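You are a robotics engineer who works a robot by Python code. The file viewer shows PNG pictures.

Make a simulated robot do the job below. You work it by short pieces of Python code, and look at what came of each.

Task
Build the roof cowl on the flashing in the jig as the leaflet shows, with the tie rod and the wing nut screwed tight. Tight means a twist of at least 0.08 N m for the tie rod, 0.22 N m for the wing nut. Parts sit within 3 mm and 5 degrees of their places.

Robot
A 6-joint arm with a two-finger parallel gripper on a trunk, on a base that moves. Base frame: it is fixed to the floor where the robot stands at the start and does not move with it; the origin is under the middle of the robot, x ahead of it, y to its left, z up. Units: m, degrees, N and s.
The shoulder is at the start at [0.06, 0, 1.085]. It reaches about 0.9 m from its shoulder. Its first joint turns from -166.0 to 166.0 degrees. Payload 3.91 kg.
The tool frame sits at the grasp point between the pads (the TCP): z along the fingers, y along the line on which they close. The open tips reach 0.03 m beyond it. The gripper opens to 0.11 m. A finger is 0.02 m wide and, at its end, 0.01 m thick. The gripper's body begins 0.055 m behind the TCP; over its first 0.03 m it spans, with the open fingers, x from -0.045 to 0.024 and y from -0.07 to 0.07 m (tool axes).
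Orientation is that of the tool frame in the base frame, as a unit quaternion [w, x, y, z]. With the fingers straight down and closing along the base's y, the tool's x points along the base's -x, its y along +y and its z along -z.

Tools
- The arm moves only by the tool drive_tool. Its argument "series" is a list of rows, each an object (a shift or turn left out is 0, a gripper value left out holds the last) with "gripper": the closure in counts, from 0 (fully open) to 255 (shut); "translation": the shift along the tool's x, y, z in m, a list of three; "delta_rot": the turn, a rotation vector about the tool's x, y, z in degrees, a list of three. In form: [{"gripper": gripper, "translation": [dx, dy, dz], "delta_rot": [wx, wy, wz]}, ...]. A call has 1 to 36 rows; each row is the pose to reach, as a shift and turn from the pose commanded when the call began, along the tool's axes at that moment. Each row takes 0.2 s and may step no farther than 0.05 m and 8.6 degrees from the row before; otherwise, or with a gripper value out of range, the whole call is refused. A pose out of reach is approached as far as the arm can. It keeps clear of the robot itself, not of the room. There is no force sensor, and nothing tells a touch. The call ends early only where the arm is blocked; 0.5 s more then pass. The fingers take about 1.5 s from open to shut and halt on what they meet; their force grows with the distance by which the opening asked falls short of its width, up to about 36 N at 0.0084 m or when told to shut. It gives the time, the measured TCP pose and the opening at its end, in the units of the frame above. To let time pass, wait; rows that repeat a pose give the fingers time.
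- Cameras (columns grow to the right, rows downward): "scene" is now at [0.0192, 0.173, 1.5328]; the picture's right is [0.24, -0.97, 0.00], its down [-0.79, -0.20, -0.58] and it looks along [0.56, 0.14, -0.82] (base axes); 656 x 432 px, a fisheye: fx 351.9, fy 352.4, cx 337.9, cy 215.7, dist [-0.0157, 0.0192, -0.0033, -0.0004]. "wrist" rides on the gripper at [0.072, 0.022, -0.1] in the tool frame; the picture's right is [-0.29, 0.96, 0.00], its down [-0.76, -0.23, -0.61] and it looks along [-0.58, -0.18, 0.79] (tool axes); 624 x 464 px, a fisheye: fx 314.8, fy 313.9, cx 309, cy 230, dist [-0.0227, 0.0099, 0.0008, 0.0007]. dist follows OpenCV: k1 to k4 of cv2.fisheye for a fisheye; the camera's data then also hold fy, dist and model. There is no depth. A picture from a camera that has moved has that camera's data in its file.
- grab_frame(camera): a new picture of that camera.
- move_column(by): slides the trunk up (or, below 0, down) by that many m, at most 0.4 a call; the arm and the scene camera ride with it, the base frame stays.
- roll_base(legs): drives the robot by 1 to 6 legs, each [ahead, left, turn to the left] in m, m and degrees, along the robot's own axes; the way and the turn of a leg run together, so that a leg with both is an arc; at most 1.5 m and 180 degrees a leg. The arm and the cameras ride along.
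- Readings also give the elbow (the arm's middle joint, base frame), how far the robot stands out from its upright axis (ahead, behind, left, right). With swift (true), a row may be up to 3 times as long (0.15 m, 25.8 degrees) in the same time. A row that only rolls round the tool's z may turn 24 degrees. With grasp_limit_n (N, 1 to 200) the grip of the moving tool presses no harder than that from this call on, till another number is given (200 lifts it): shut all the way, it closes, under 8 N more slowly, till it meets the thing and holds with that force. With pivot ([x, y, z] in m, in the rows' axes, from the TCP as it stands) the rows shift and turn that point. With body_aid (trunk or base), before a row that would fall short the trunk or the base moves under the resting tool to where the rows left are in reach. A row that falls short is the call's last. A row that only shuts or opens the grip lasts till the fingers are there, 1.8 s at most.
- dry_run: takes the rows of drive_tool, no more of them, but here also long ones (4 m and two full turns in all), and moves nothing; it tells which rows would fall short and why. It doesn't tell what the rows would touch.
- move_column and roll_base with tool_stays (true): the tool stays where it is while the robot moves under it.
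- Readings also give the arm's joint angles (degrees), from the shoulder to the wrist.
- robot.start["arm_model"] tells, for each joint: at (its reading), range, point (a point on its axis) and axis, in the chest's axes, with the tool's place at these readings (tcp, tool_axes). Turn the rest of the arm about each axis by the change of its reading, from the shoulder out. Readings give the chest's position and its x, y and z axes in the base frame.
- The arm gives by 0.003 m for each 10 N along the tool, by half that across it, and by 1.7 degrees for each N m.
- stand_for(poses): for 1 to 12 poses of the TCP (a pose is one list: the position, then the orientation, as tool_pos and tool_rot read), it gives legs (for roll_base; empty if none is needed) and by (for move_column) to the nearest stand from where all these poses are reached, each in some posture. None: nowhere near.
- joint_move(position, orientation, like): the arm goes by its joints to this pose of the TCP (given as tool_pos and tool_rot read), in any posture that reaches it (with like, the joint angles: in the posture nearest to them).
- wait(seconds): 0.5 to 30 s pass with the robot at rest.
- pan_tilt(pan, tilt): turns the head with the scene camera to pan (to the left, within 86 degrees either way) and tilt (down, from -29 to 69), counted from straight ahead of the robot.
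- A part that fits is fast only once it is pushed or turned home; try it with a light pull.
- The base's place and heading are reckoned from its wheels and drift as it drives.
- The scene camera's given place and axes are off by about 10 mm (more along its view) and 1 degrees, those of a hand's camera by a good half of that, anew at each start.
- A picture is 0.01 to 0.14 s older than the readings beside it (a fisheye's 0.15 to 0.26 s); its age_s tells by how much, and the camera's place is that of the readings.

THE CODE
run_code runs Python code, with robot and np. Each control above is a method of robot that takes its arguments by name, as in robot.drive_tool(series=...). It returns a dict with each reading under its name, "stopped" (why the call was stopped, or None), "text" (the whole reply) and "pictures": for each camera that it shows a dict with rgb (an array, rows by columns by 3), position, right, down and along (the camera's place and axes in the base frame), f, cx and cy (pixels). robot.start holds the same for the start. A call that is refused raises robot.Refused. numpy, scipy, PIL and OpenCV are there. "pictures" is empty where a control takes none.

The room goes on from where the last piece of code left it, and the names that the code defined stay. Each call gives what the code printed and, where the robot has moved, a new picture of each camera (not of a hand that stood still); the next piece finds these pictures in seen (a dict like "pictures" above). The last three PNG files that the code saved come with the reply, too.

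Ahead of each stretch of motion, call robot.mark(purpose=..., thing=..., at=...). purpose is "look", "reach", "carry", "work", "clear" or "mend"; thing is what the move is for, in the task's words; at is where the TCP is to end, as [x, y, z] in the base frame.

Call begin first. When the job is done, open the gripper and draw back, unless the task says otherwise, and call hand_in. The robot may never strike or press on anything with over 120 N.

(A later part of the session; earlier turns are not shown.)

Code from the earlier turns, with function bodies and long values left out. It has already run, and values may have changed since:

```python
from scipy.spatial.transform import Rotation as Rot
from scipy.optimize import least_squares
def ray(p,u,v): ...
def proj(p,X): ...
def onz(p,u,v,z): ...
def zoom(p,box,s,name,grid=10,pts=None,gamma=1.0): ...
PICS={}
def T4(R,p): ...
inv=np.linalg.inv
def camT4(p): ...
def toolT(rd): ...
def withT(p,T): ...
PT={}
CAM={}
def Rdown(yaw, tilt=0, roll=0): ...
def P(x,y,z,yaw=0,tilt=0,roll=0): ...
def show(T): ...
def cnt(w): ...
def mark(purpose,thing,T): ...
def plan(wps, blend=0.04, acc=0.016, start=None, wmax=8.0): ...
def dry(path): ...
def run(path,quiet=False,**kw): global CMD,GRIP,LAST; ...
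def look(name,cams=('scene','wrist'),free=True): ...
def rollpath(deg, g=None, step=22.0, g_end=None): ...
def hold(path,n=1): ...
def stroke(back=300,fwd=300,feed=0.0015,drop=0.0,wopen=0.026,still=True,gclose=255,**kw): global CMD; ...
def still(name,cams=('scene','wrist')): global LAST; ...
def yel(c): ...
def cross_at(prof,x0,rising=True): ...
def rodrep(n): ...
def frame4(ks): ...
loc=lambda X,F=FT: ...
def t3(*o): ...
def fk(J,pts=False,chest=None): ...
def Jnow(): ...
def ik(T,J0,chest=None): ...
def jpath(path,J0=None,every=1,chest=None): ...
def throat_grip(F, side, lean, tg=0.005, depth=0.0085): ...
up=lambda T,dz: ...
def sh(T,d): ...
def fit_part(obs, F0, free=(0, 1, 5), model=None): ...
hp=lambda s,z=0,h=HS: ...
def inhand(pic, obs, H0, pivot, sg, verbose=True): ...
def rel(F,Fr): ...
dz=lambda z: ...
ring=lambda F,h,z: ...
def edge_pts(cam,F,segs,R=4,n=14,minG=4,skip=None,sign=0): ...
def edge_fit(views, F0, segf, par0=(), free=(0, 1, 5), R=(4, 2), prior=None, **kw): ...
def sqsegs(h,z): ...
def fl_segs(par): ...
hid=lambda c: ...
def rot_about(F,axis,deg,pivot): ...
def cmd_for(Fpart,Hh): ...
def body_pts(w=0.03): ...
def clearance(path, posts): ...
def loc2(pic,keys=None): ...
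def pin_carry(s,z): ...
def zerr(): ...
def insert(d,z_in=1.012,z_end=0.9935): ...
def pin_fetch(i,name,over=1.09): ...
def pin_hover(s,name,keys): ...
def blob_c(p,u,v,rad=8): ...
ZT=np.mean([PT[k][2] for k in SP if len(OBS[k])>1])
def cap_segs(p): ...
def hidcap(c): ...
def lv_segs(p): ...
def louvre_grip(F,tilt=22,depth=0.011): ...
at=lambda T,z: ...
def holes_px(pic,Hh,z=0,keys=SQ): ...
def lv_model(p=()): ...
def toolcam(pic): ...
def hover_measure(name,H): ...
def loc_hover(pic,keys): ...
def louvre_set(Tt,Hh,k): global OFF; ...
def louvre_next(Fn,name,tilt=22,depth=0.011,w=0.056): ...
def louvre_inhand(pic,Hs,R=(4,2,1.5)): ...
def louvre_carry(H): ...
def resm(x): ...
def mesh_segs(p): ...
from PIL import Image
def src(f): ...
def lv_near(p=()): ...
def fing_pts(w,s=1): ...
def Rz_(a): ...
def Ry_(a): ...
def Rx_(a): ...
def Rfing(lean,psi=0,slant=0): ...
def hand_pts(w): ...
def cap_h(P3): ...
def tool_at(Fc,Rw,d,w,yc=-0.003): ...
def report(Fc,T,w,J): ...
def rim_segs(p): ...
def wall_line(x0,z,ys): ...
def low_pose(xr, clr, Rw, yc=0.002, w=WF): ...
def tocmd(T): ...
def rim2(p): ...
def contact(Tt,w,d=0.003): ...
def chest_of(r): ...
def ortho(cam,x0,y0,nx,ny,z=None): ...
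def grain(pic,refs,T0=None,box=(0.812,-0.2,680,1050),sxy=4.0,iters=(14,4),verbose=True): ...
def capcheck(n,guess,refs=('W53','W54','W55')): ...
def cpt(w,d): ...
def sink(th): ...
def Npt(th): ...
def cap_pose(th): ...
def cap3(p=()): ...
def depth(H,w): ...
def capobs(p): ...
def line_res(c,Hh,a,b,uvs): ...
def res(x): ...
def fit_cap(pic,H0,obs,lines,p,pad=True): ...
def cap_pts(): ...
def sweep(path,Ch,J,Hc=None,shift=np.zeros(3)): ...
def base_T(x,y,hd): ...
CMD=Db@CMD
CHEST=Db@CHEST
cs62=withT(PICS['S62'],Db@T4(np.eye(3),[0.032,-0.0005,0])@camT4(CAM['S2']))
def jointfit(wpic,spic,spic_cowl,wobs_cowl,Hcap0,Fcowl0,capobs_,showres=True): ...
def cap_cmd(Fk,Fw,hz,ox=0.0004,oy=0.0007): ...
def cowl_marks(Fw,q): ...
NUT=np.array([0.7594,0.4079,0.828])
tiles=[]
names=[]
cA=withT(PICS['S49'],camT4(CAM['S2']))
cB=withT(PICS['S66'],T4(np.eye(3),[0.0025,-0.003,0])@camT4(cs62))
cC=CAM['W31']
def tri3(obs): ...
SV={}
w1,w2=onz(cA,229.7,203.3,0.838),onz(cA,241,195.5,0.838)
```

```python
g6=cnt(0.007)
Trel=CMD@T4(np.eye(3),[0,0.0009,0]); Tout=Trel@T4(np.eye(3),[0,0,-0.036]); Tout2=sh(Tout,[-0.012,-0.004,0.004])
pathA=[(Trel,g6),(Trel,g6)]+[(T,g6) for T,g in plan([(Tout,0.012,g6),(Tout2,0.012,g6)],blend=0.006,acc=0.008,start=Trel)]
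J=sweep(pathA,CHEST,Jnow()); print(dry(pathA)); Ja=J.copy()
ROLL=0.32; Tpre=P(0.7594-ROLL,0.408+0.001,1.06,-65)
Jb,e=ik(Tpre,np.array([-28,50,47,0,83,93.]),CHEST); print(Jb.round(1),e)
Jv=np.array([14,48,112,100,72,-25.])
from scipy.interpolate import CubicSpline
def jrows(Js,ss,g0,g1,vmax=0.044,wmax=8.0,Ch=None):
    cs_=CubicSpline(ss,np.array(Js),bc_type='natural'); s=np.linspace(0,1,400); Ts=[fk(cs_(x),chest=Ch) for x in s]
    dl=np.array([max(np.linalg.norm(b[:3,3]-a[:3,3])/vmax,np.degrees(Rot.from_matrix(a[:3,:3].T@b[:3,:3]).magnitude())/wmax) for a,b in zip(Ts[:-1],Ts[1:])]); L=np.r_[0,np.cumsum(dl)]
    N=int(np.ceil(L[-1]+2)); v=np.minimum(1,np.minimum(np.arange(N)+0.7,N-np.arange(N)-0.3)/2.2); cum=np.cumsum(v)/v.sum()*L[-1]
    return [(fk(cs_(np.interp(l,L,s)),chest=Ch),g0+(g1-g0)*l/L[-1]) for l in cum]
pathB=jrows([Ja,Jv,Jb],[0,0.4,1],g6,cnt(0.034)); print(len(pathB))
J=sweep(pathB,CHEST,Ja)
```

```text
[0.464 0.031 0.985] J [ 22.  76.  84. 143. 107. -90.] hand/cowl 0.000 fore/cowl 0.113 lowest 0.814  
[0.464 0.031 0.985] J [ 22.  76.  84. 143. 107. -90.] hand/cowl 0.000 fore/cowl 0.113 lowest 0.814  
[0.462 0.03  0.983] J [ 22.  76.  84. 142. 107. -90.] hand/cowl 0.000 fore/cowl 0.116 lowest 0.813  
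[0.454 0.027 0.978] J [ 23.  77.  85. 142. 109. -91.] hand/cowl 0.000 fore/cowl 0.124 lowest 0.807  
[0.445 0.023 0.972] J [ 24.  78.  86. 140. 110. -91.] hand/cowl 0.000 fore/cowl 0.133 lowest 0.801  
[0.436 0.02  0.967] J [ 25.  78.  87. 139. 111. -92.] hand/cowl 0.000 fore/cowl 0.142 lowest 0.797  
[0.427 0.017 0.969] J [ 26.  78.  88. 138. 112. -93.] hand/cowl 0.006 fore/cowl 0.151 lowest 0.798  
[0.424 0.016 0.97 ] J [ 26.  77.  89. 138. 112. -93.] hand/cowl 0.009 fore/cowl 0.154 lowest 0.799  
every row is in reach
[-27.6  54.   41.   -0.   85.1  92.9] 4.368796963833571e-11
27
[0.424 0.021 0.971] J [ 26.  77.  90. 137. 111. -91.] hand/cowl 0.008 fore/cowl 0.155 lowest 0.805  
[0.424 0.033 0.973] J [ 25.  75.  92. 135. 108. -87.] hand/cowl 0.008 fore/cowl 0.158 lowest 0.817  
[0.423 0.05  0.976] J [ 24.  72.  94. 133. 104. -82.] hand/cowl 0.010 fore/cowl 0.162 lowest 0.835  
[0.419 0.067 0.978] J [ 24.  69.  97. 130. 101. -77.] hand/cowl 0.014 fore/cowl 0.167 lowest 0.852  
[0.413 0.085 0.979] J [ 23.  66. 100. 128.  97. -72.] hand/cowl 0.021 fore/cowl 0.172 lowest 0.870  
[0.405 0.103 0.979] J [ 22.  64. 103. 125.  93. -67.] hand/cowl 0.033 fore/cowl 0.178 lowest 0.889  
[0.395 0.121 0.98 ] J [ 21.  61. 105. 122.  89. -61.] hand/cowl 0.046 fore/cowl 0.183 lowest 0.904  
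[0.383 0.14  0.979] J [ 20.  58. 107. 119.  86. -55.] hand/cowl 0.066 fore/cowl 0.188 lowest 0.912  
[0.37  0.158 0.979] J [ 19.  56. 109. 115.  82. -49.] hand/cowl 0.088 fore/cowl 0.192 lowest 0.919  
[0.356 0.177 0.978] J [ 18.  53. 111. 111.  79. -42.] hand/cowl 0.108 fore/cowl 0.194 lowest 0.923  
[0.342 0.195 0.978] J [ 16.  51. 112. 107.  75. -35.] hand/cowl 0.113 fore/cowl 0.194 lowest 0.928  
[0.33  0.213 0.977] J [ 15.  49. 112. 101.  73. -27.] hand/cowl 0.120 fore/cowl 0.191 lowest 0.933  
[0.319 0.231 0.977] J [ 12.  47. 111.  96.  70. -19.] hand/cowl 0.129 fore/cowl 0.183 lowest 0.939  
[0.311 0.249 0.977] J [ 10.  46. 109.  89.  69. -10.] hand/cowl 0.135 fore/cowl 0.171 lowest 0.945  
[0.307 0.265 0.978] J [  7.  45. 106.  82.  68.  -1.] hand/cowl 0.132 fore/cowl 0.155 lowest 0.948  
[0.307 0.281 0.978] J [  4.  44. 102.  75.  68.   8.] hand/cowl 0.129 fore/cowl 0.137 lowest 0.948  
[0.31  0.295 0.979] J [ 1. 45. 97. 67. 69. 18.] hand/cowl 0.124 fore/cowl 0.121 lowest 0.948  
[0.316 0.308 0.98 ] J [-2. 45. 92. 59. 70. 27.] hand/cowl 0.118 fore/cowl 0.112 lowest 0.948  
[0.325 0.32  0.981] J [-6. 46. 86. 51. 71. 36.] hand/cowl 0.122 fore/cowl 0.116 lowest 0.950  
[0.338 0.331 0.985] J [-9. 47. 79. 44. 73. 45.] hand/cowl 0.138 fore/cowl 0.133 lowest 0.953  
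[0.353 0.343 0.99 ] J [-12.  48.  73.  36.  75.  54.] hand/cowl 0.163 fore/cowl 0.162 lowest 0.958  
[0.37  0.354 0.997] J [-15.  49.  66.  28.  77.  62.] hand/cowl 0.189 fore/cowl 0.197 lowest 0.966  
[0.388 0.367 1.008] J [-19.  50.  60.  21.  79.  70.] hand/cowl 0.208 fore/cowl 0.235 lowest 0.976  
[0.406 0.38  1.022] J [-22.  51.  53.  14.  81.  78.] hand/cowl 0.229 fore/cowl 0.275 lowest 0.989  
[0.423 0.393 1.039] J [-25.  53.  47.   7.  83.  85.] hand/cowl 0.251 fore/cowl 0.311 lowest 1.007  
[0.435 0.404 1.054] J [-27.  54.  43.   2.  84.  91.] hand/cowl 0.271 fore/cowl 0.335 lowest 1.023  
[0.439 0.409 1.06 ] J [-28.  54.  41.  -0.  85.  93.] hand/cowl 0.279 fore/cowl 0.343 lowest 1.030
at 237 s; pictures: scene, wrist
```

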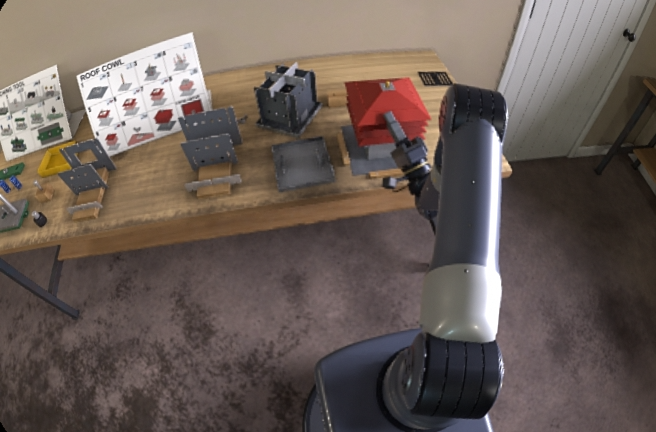

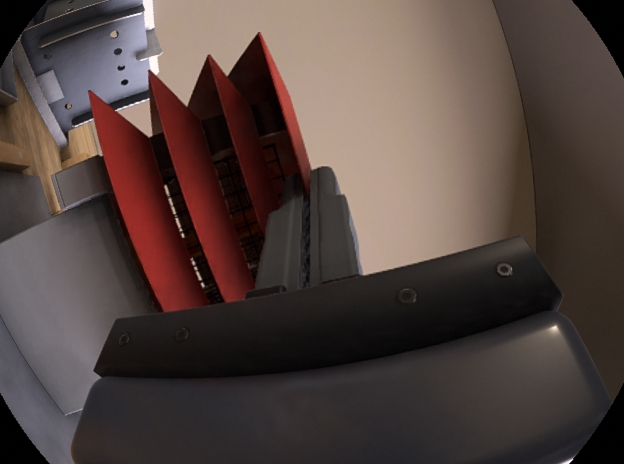

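```python
n=len(pathB); bump=np.interp(np.arange(n),[0,1,2,4,8,13],[0.005,0.012,0.018,0.022,0.015,0])
pathB2=[(sh(T,[-b,0,0]),g) for (T,g),b in zip(pathB,bump)]
J=sweep(pathB2[:7],CHEST,Ja)
mark('clear','cap',pathA[-1][0])
run(pathA); look('67')
zoom(PICS['S67'],(330,50,460,190),7,'c.png',grid=10,gamma=0.7)
zoom(PICS['W67'],(100,20,400,305),3,'a.png',grid=20,gamma=0.5)
print(dry(pathB2))
```

```text
[0.419 0.021 0.971] J [ 26.  76.  90. 137. 112. -92.] hand/cowl 0.013 fore/cowl 0.160 lowest 0.805  
[0.412 0.033 0.973] J [ 26.  74.  94. 134. 110. -89.] hand/cowl 0.020 fore/cowl 0.170 lowest 0.817  
[0.405 0.05  0.976] J [ 26.  71.  97. 131. 106. -84.] hand/cowl 0.028 fore/cowl 0.180 lowest 0.835  
[0.399 0.067 0.978] J [ 25.  69. 101. 129. 103. -80.] hand/cowl 0.034 fore/cowl 0.187 lowest 0.852  
[0.391 0.085 0.979] J [ 24.  66. 104. 126.  99. -75.] hand/cowl 0.043 fore/cowl 0.194 lowest 0.870  
[0.384 0.103 0.979] J [ 23.  63. 106. 123.  95. -69.] hand/cowl 0.053 fore/cowl 0.198 lowest 0.889  
[0.376 0.121 0.98 ] J [ 22.  60. 108. 121.  91. -63.] hand/cowl 0.063 fore/cowl 0.201 lowest 0.904  
t 239.1 rows 8 cmd [0.424  0.0157 0.9696] ypr [-75.74  11.61 123.  ] err mm [ 1.2 -1.7 -0.3] deg [ 0.16 -0.02 -0.08] w 0.0066 J [26.0, 77.2, 0.0, 89.3, 137.6, 112.7, -92.8] trunk 0.065 
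cam-read err mm [-0.9 -1.9  0.8] [ 0.08  0.   -0.2 ]
every row is in reach
at 239 s; pictures: scene, wrist, c.png, a.png
```

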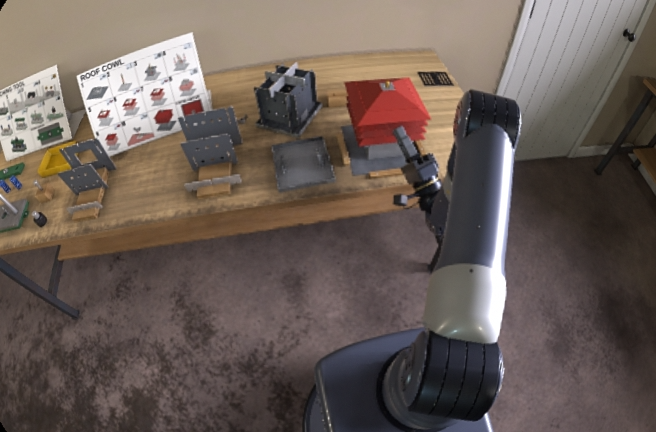

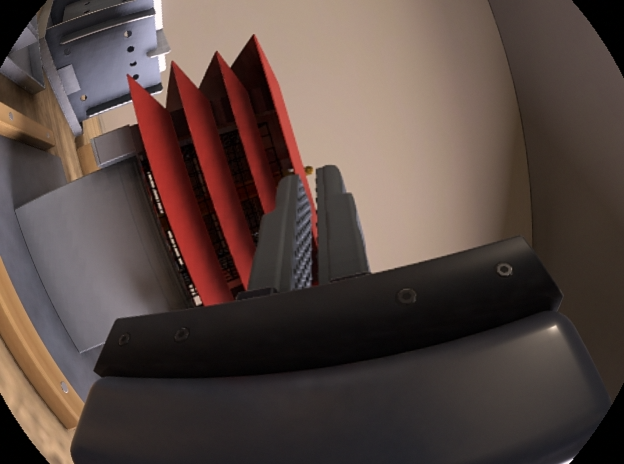

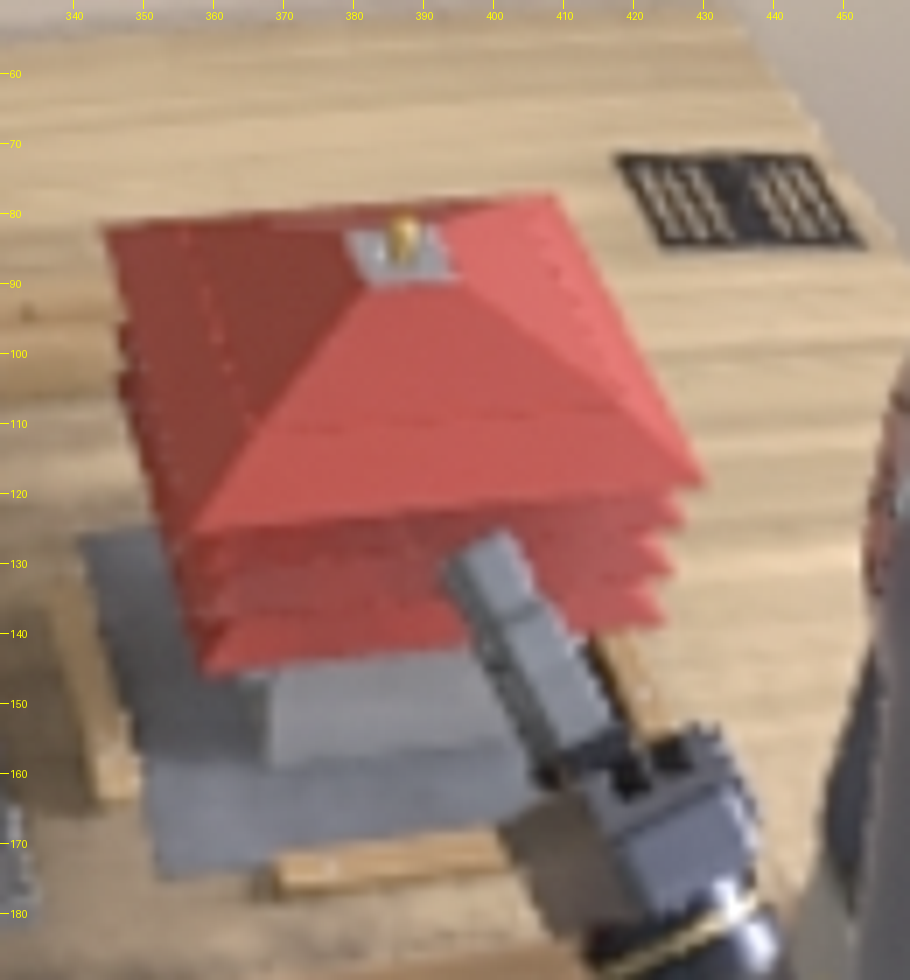

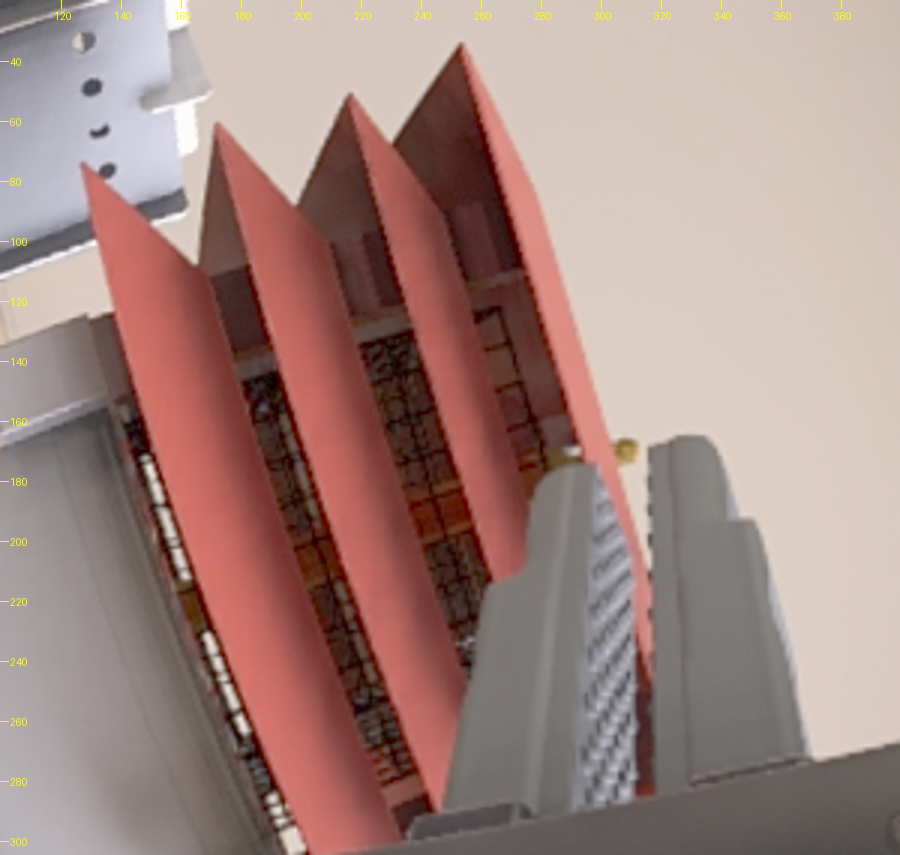

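```python
mark('reach','wing nut',P(0.7594,0.408,0.852,-65))
r=run(pathB2)
if not r['stopped']:
    b0=r['robot x, y, heading']
    r=robot.roll_base(legs=[[ROLL,0,0]]); LAST=r; print(b0,r['text'])
    still('68')
    Image.fromarray(PICS['W68']['rgb']).resize((1248,928),Image.LANCZOS).save('w.png')
    print(LAST['robot x, y, heading'],show(toolT(LAST)))
```

```text
t 245.5 rows 27 cmd [0.4394 0.409  1.06  ] ypr [-65.  -0.   0.] err mm [-1.8  0.7  1.3] deg [-0.16  0.    0.17] w 0.0336 J [-27.9, 52.9, 0.0, 42.7, -0.1, 84.3, 92.8] trunk 0.065 
[-0.198, 0.0354, 28.2] t: 247.7
tool_pos: [0.4816, 0.7256, 1.0608]
tool_rot: [0.002, 0.312, 0.95, 0.0]
grip_width: 0.0336
joint angles: [-27.9, 52.7, 0.0, 42.8, -0.1, 84.4, 92.8]
elbow: [0.297, 0.4474, 1.3324]
trunk travel left (down, up): [-0.525, 0.065]
robot x, y, heading: [0.0939, 0.1925, 28.5]
stands out: [0.655, 0.296, 0.383, 0.296]
chest position: [0.0939, 0.1943, 1.0847]
chest axes: [[0.8788, 0.4771, -0.0007], [-0.4771, 0.8788, -0.0011], [0.0001, 0.0013, 1.0]]
head pan, tilt: [-10.0, 56.1]
cam-read err mm [328.    4.2  -0.6] [-0.32 -0.07  0.68]
[0.0939, 0.1925, 28.5] [0.7666 0.4125 1.0617] ypr [-64.47  -0.     0.  ]
at 248 s; pictures: scene, wrist, w.png
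```

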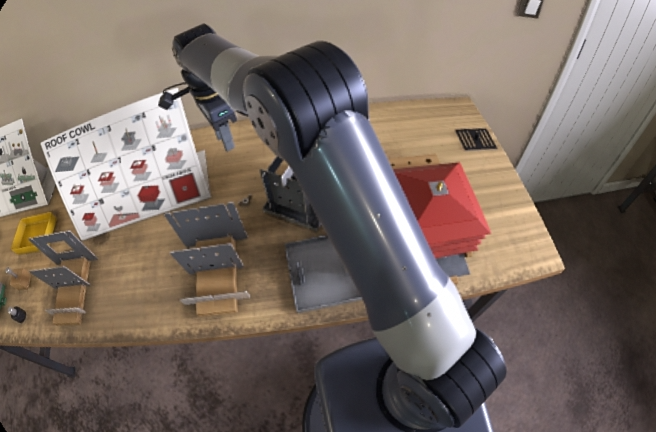

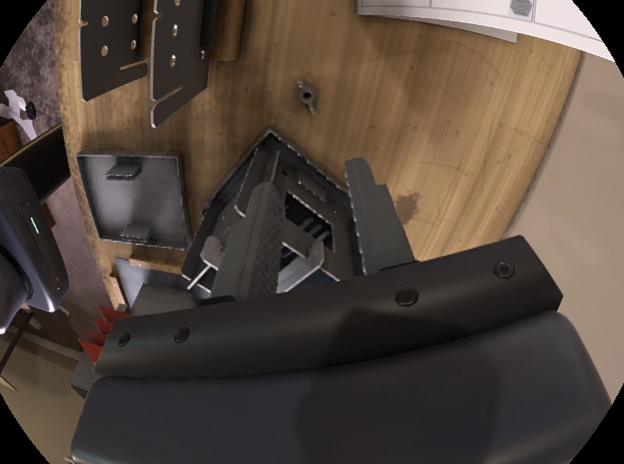

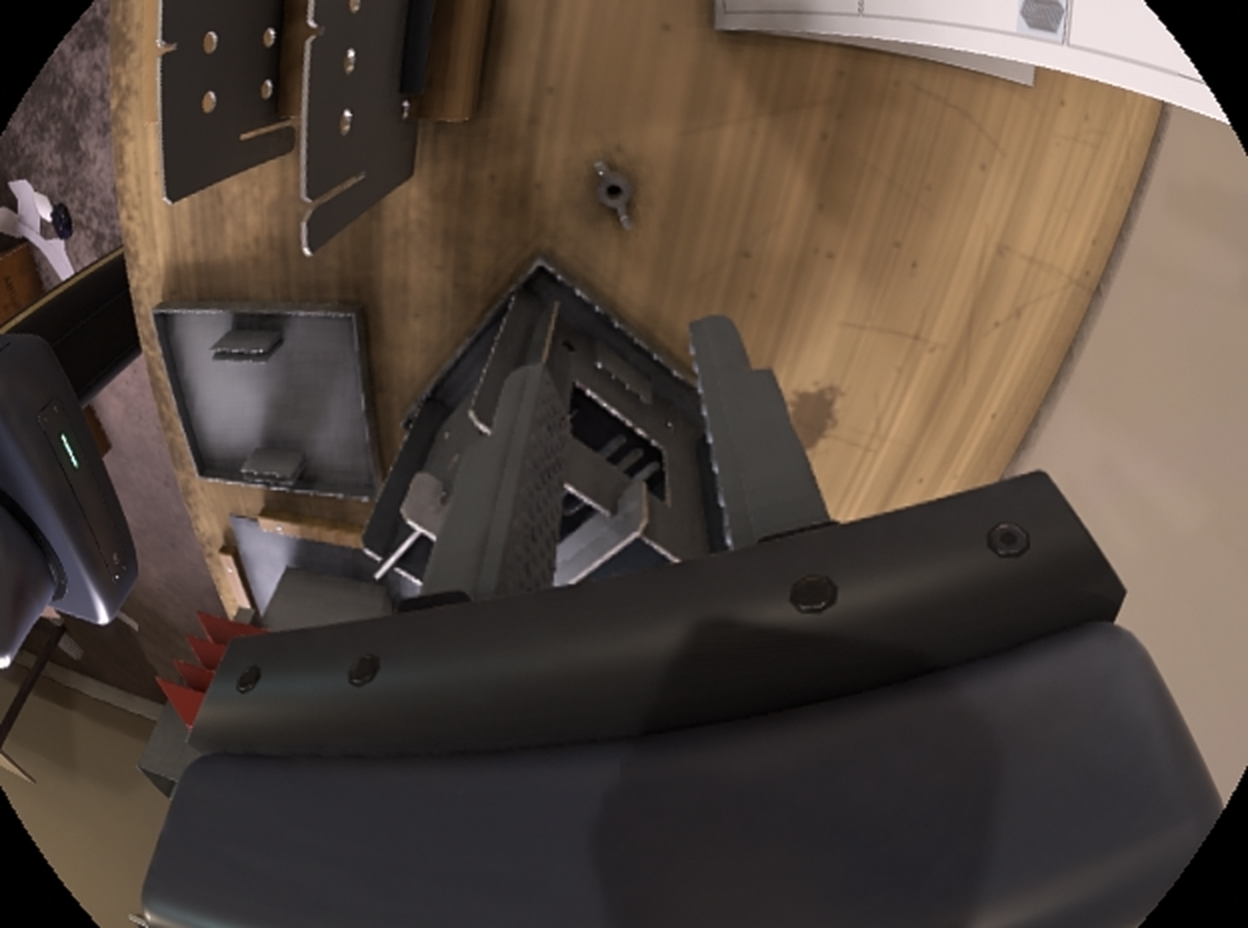

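```python
Db=base_T(0.0939,0.1925,28.55)@inv(base_T(-0.198,0.0354,28.2))
CMD=Db@CMD; CHEST=Db@CHEST; PICS['W68']['cmd']=CMD.copy(); print(show(CMD),CHEST[:3,3].round(4),show(fk(Jnow())))
c=CAM['W68']
zoom(PICS['W68'],(280,70,335,125),16,'a.png',grid=5,gamma=0.5)
hub=onz(c,307,95.3,0.832); print('hub',hub.round(4), 'drift',((hub-PT['nut'])*1e3).round(1))
Dd=hub-PT['nut']; Dd[2]=0
pts=np.array([SV[k]+Dd for k in SV]+[PT['lf_br']+Dd])
zoom(PICS['W68'],(120,0,420,300),4,'b.png',grid=20,pts=proj(c,pts),gamma=0.5)
```

```text
[0.7691 0.4143 1.06  ] ypr [-64.65  -0.     0.  ] [0.1733 0.1258 1.085 ] [0.7642 0.4138 1.0626] ypr [-64.33   0.08   0.13]
hub [0.7612 0.414  0.832 ] drift [1.8 6.1 0. ]
at 248 s; pictures: a.png, b.png
```

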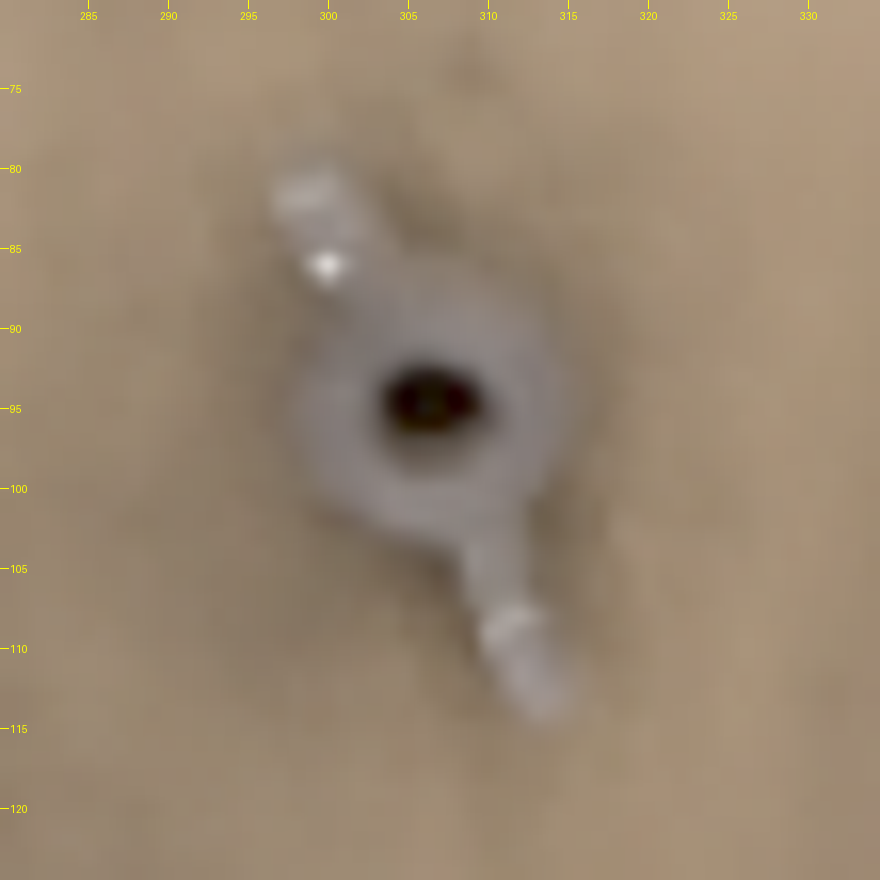

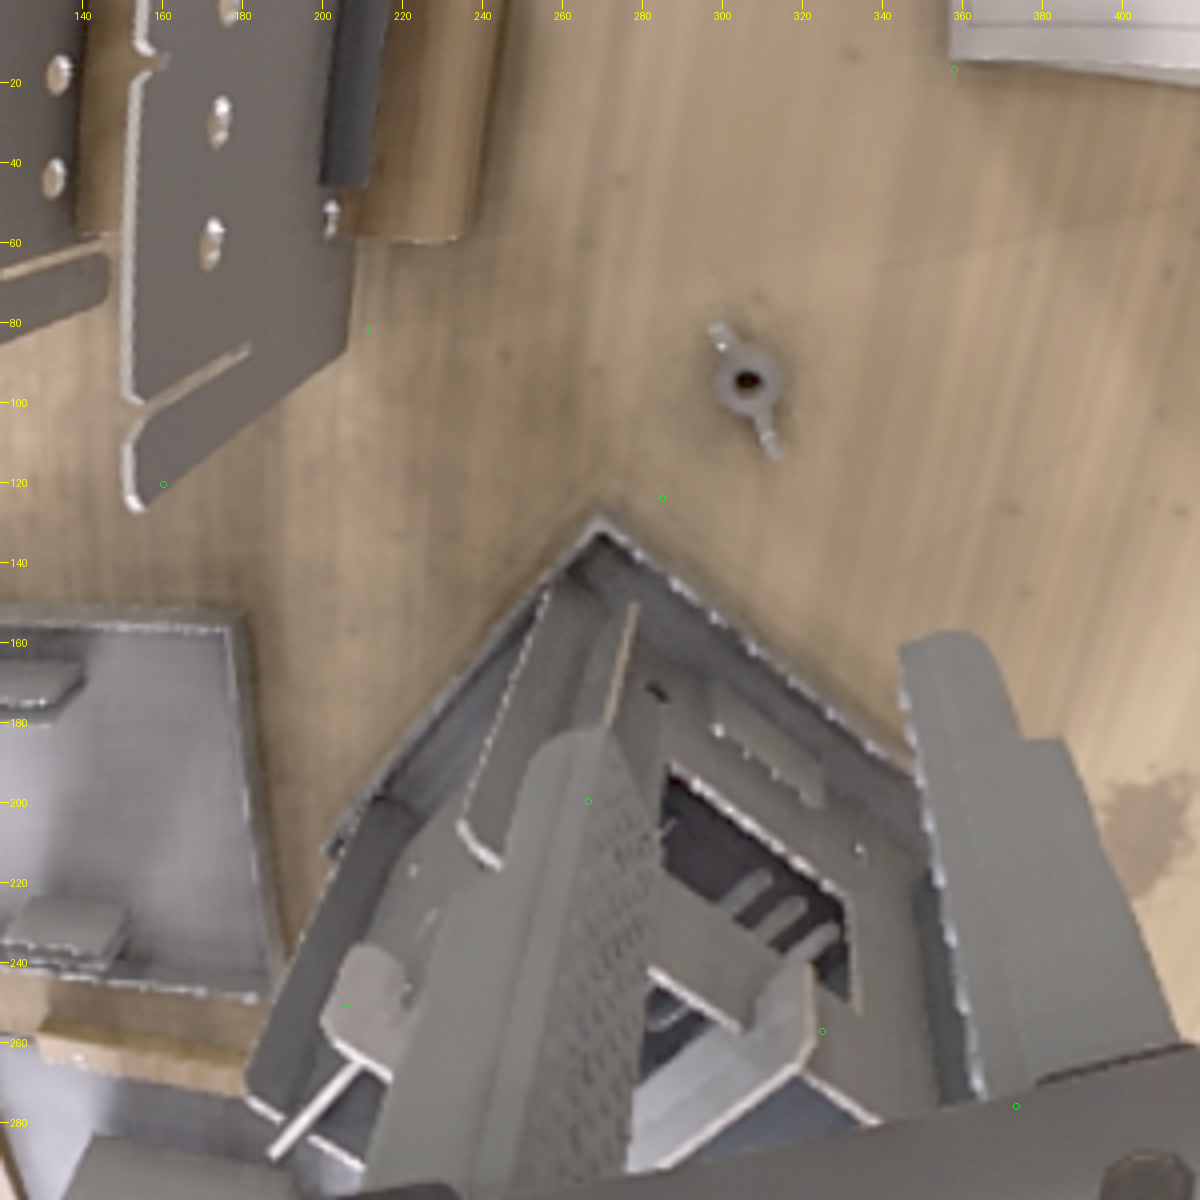

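```python
hub=onz(c,306.3,95.6,0.832); w1,w2=onz(c,298,80,0.836),onz(c,313.5,114.5,0.836); az=np.degrees(np.arctan2(*(w2-w1)[1::-1])); print(hub.round(4),az,np.linalg.norm(w2-w1))
for nm,uv,z in [('left wall end',(234,206),0.957),('plate end',(153,127),0.963),('tray corner',(269.5,129),0.834)]:
    X=onz(c,*uv,z); print(nm,X.round(3),'in tool axes',(Rdown(-64).T@(X-hub)).round(3))
T68=PICS['W68']['tool']; offp=CMD[:3,3]-T68[:3,3]; offp[2]=0; print(offp)
g34=cnt(0.034); Thn=P(hub[0]+offp[0]*0.7,hub[1]+offp[1]*0.7,0.880,-63.5)
run(plan([(at(Thn,1.0),0.03,g34),(Thn,0.022,g34)],blend=0.03,acc=0.01))
still('69')
zoom(PICS['W69'],(240,90,380,230),7,'a.png',grid=10,gamma=0.5)
```

```text
[0.7606 0.4135 0.832 ] -59.054592036110385 0.04143163503039256
left wall end [0.714 0.347 0.957] in tool axes [-0.04  -0.071 -0.125]
plate end [0.652 0.411 0.963] in tool axes [ 0.045 -0.098 -0.131]
tray corner [0.726 0.371 0.834] in tool axes [-0.023 -0.05  -0.002]
[0.0026 0.0018 0.    ]
t 250.9 rows 11 cmd [0.7623 0.4148 0.88  ] ypr [-63.5  -0.    0. ] err mm [-2.6 -2.3  0.3] deg [-0.24  0.08  0.12] w 0.0336 J [-28.2, 64.4, 0.0, 53.3, -0.2, 62.3, 92.2] trunk 0.065 
cam-read err mm [-1.7 -3.1 -0.9] [-0.43  0.13  0.22]
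at 251 s; pictures: scene, wrist, a.png
```

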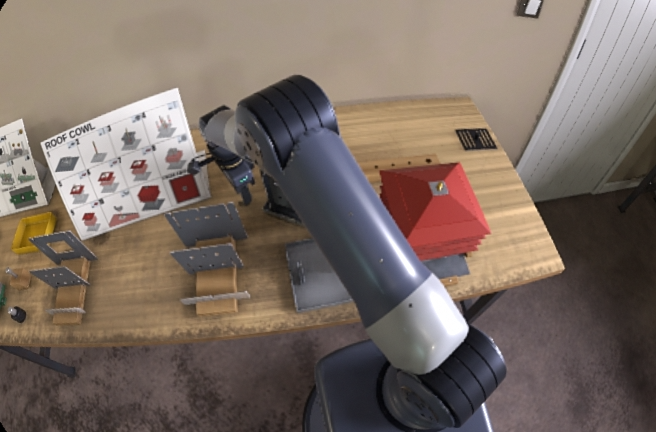

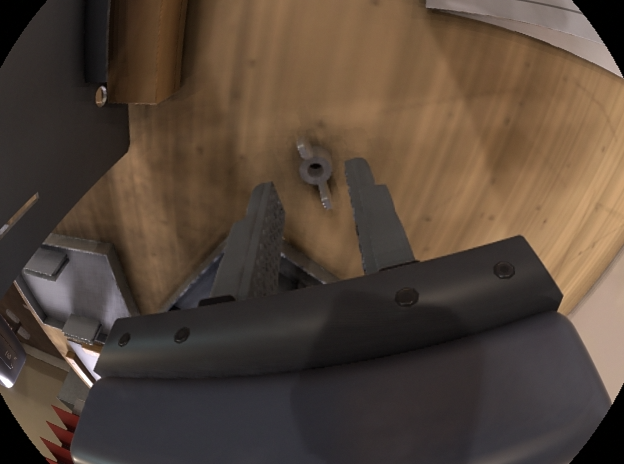

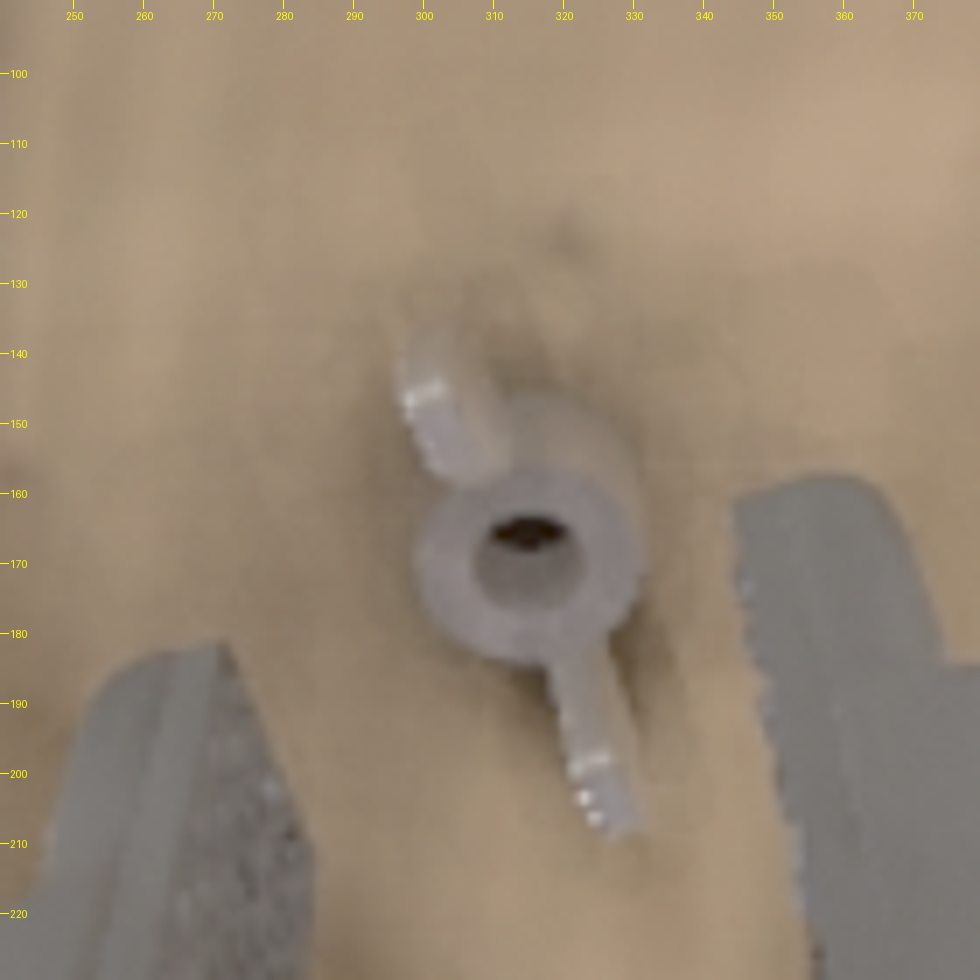

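```python
c=CAM['W69']; T69=PICS['W69']['tool']
def circ_pts(x,y,z,r,a=np.linspace(0,2*np.pi,180)): return np.c_[x+r*np.cos(a),y+r*np.sin(a),np.full(len(a),z)]
def cdist(c,C,uvs):
    A=proj(c,C); m=A.mean(0); out=[]
    for q in np.array(uvs,float):
        i=np.argmin(np.linalg.norm(A-q,axis=1)); j=(i+1)%(len(A)-1); d=A[j]-A[i]; d/=np.linalg.norm(d)+1e-9; n=np.array([-d[1],d[0]]); n*=np.sign(n@(A[i]-m)); out.append(n@(q-A[i]))
    return np.array(out)
top=[(298.7,170.5),(331.3,169),(315,156),(314,184.2),(303,180),(327,179.5),(326.5,159.8)]; bore=[(307,170),(323,170),(315,162.8),(315,177)]; bot=[(316,145.3),(325,148.3),(329.5,154)]; boreb=[(315,168),(310,166.3),(320,166)]
def res(x): return np.r_[cdist(c,circ_pts(x[0],x[1],ZT+x[2],x[3]),top),cdist(c,circ_pts(x[0],x[1],ZT+x[2],x[4]),bore),0.6*cdist(c,circ_pts(x[0],x[1],ZT,x[3]),bot),cdist(c,circ_pts(x[0],x[1],ZT,x[4]),boreb)]
s=least_squares(res,[hub[0],hub[1],0.012,0.009,0.0045],x_scale=1e-3); print(s.x.round(4),s.fun.round(1))
hubx=np.r_[s.x[:2],ZT+s.x[2]]; NH=s.x[2]; print('in tool',((inv(T69)@np.r_[hubx,1])[:3]*1e3).round(1))
for uv in [(328,209),(324,199),(300,146),(300,138)]:
    d=ray(c,*uv); o=c['position']; nrm=np.array([np.sin(np.radians(59)),np.cos(np.radians(59)),0]); 
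    print(uv,[ (np.round(np.linalg.norm(onz(c,*uv,z)[:2]-hubx[:2])*1e3,1), round(np.degrees(np.arctan2(*(onz(c,*uv,z)-hubx)[1::-1])))) for z in (0.832,0.836,0.84)])
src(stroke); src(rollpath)
```

```text
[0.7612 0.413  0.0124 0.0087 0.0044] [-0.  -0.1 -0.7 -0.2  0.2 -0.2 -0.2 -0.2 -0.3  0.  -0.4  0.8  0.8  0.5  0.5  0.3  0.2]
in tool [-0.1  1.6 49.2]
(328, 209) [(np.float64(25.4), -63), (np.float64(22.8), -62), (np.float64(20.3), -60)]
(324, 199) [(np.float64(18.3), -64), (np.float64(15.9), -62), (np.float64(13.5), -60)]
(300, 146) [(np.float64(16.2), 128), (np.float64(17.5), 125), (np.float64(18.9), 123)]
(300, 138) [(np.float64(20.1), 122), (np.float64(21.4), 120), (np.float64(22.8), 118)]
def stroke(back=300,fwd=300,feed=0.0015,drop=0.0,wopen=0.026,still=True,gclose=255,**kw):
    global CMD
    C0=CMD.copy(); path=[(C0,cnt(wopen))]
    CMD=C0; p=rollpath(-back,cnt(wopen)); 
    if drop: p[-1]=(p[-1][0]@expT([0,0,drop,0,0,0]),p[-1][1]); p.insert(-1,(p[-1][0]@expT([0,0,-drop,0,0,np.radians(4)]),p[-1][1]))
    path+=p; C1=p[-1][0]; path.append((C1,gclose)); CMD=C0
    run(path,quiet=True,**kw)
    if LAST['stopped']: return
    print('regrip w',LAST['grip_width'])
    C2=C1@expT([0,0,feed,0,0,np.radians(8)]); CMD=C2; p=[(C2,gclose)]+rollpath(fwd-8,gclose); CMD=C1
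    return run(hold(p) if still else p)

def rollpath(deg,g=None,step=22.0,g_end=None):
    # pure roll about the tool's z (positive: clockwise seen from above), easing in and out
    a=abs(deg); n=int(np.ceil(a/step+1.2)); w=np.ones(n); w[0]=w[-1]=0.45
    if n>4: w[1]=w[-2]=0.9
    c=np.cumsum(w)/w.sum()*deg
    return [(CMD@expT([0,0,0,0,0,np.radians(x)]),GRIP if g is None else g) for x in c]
at 251 s; pictures: none, as the robot has not moved
```

```python
d=hubx-T69[:3,3]; Tg=P(CMD[0,3]+d[0],CMD[1,3]+d[1],0.8518,-62)
g26=cnt(0.027)
run(plan([(at(Tg,0.866),0.008,cnt(0.03)),(Tg,0.007,g26)],blend=0.004,acc=0.006),grasp_limit_n=22)
still('70',('wrist',))
zoom(PICS['W70'],(250,130,380,250),7,'a.png',grid=10,gamma=0.5,pts=proj(toolcam('W70'),np.r_[circ_pts(0,0,0.0329-NH,0.0087,np.linspace(0,2*np.pi,12,endpoint=False)),[[0,0,0.0329-NH]]]))
```

```text
t 253.1 rows 6 cmd [0.7637 0.4152 0.8518] ypr [-62.  -0.   0.] err mm [-1.8 -0.   0.5] deg [-0.32 -0.    0.17] w 0.0272 J [-28.2, 67.3, 0.0, 52.7, -0.3, 60.0, 90.5] trunk 0.065 
cam-read err mm [-1.9 -1.5 -0.1] [-0.47  0.03  0.49]
at 254 s; pictures: scene, wrist, a.png
```

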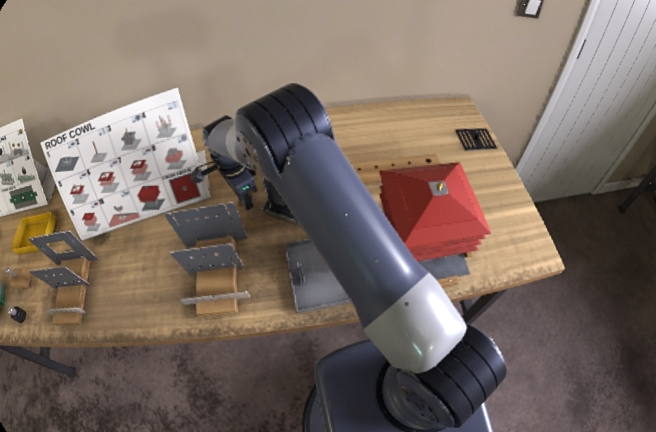

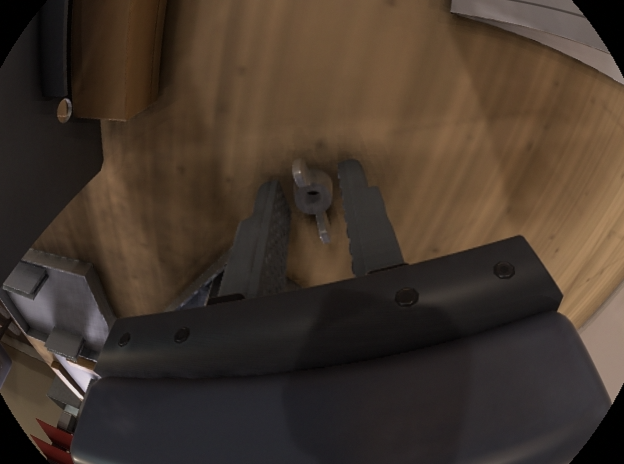

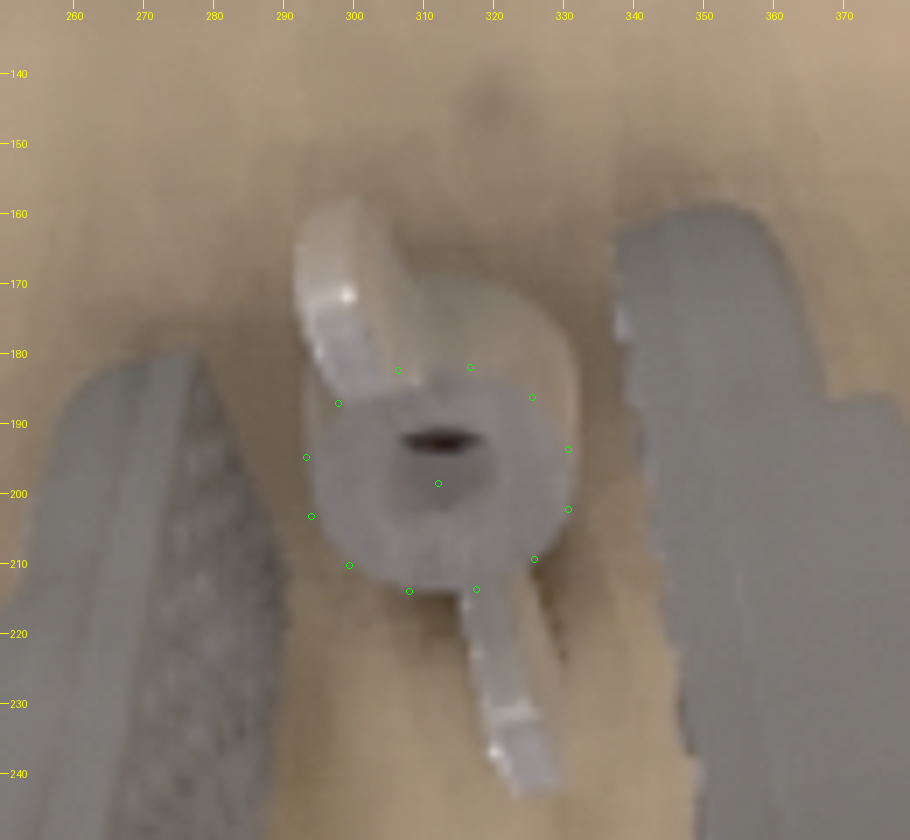

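```python
run([(CMD.copy(),255)],grasp_limit_n=22); look('71',('wrist',))
zoom(PICS['W71'],(250,130,380,250),7,'a.png',grid=10,gamma=0.5,pts=proj(toolcam('W71'),np.r_[circ_pts(0,0,0.0329-NH,0.0087,np.linspace(0,2*np.pi,12,endpoint=False)),[[0,0,0.0329-NH]]]))
# rod tip in the present frame, from the scene picture
cs68=withT(PICS['S69'],Db@base_T(-0.198,0.0354,28.2)@inv(base_T(-0.1981,0.0354,28.2))@camT4(cs62))
zoom(PICS['S69'],(370,150,500,270),7,'b.png',grid=10,gamma=0.7,pts=proj(cs68,np.array([[0.5593,0.0156,1.043]]+ring(T4(Rz_(-2.5),[0.5591,0.0152,0.986]),0.092,0))))
```

```text
t 254.5 rows 1 cmd [0.7637 0.4152 0.8518] ypr [-62.  -0.   0.] err mm [-1.5 -0.3  0. ] deg [-0.08  0.24  0.28] w 0.0175 J [-28.1, 67.4, 0.0, 52.7, 0.0, 59.9, 90.3] trunk 0.065 
cam-read err mm [-1.8 -1.1  0.2] [-0.21  0.12  0.37]
at 255 s; pictures: scene, wrist, a.png, b.png
```

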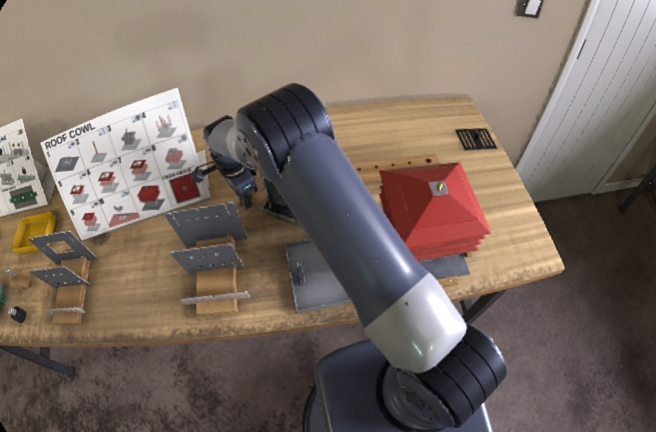

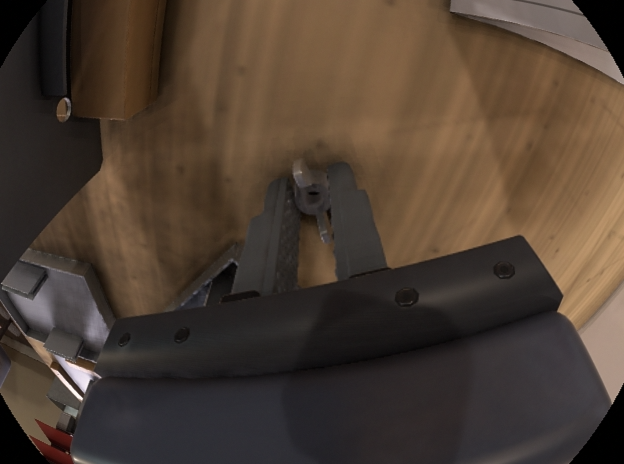

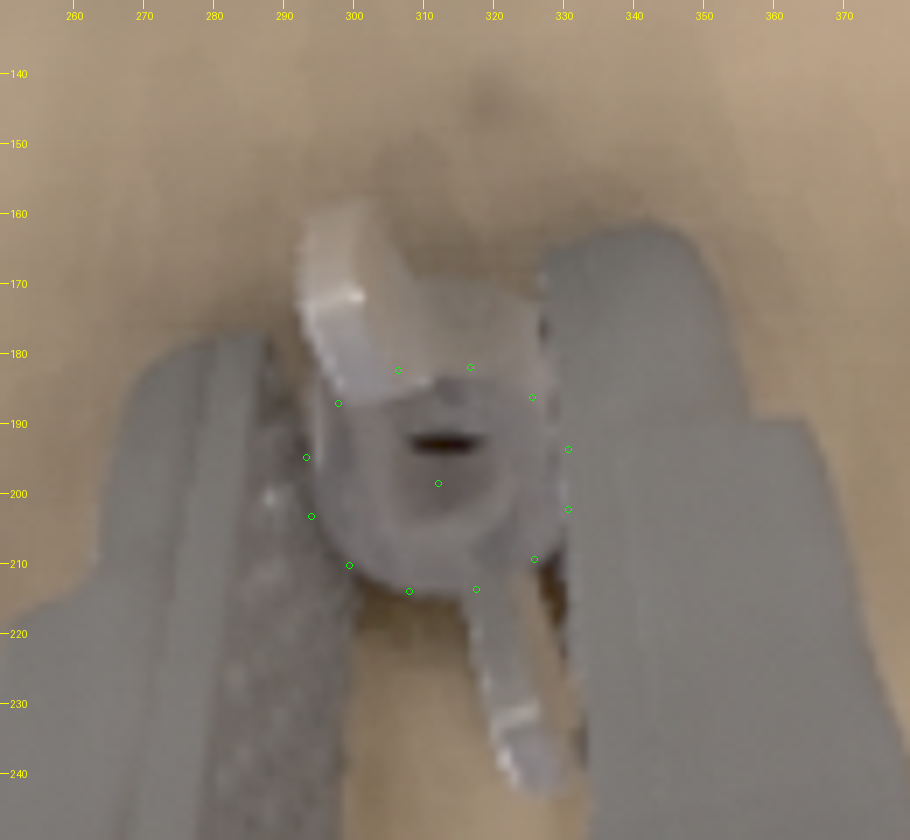

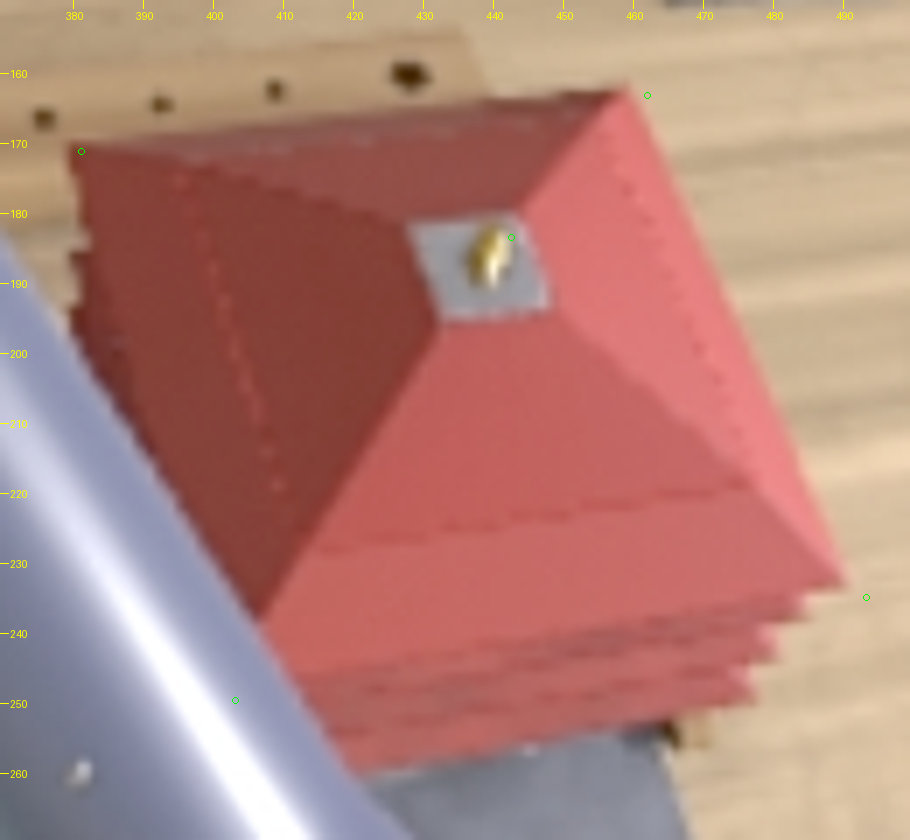

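```python
RX,RY=0.5613+0.0018,0.0197+0.001
x0,y0=CMD[0,3],CMD[1,3]
wps=[(P(x0,y0,0.915,-62),0.025),(P(x0-0.005,y0,1.06,-22),0.035),(P(0.66,0.225,1.125,55),0.045),(P(RX+0.004,RY+0.01,1.135,130),0.045),(P(RX,RY,1.098,146),0.015)]
path=plan(wps,blend=[0.02,0.05,0.08,0.04],wmax=8.3); print(len(path),dry(path))
Jp=jpath(path); print(Jp[[0,8,16,24,-1]].round(0)); print([ (T[:3,3].round(3).tolist()) for T,g in path[2:14]])
mark('carry','wing nut',P(RX,RY,1.07,146))
run(path); still('72')
zoom(PICS['W72'],(240,100,380,250),7,'a.png',grid=10,gamma=0.6)
```

```text
37 would fall short: row 28, 29, 30, 31, 32, 33, 34, 35, 36 (row 28: joint 6 at its end (1 is at the shoulder); short by 0.002 m and 50.0 degrees; another posture of the arm reaches the last pose; with body_aid the robot looks for a place from which the rows are in reach)
[[ -28.   67.   51.   -0.   61.   91.    0.]
 [ -28.   53.   46.   -0.   80.   57.    0.]
 [ -18.   31.   71.   -0.   77.  -12.    0.]
 [   1.   14.   90.   -0.   76.  -93.    0.]
 [  18.   11.   99.   -0.   70. -164.    0.]]
[[0.764, 0.415, 0.905], [0.763, 0.415, 0.927], [0.763, 0.415, 0.948], [0.762, 0.415, 0.97], [0.761, 0.415, 0.992], [0.76, 0.415, 1.014], [0.759, 0.415, 1.036], [0.757, 0.41, 1.052], [0.75, 0.399, 1.065], [0.74, 0.38, 1.072], [0.73, 0.361, 1.079], [0.721, 0.342, 1.085]]
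t 259.5 rows 19 cmd [0.6708 0.2458 1.1175] ypr [46.56 -0.    0.  ] err mm [-4.1 -2.4  1.2] deg [-0.11 -0.02  0.48] w 0.0175 J [-14.7, 25.1, 0.0, 77.4, -0.1, 77.3, -31.8] trunk 0.065 
t 263.5 rows 18 cmd [0.5631 0.0207 1.098 ] ypr [146.  -0.   0.] err mm [-0.9 -0.8  1.3] deg [-0.1   0.06  0.38] w 0.0175 J [18.5, 11.0, 0.0, 99.1, -0.1, 69.9, -164.3] trunk 0.065 
cam-read err mm [-1.5 -1.9  0.7] [-0.06  0.16  0.37]
at 264 s; pictures: scene, wrist, a.png
```

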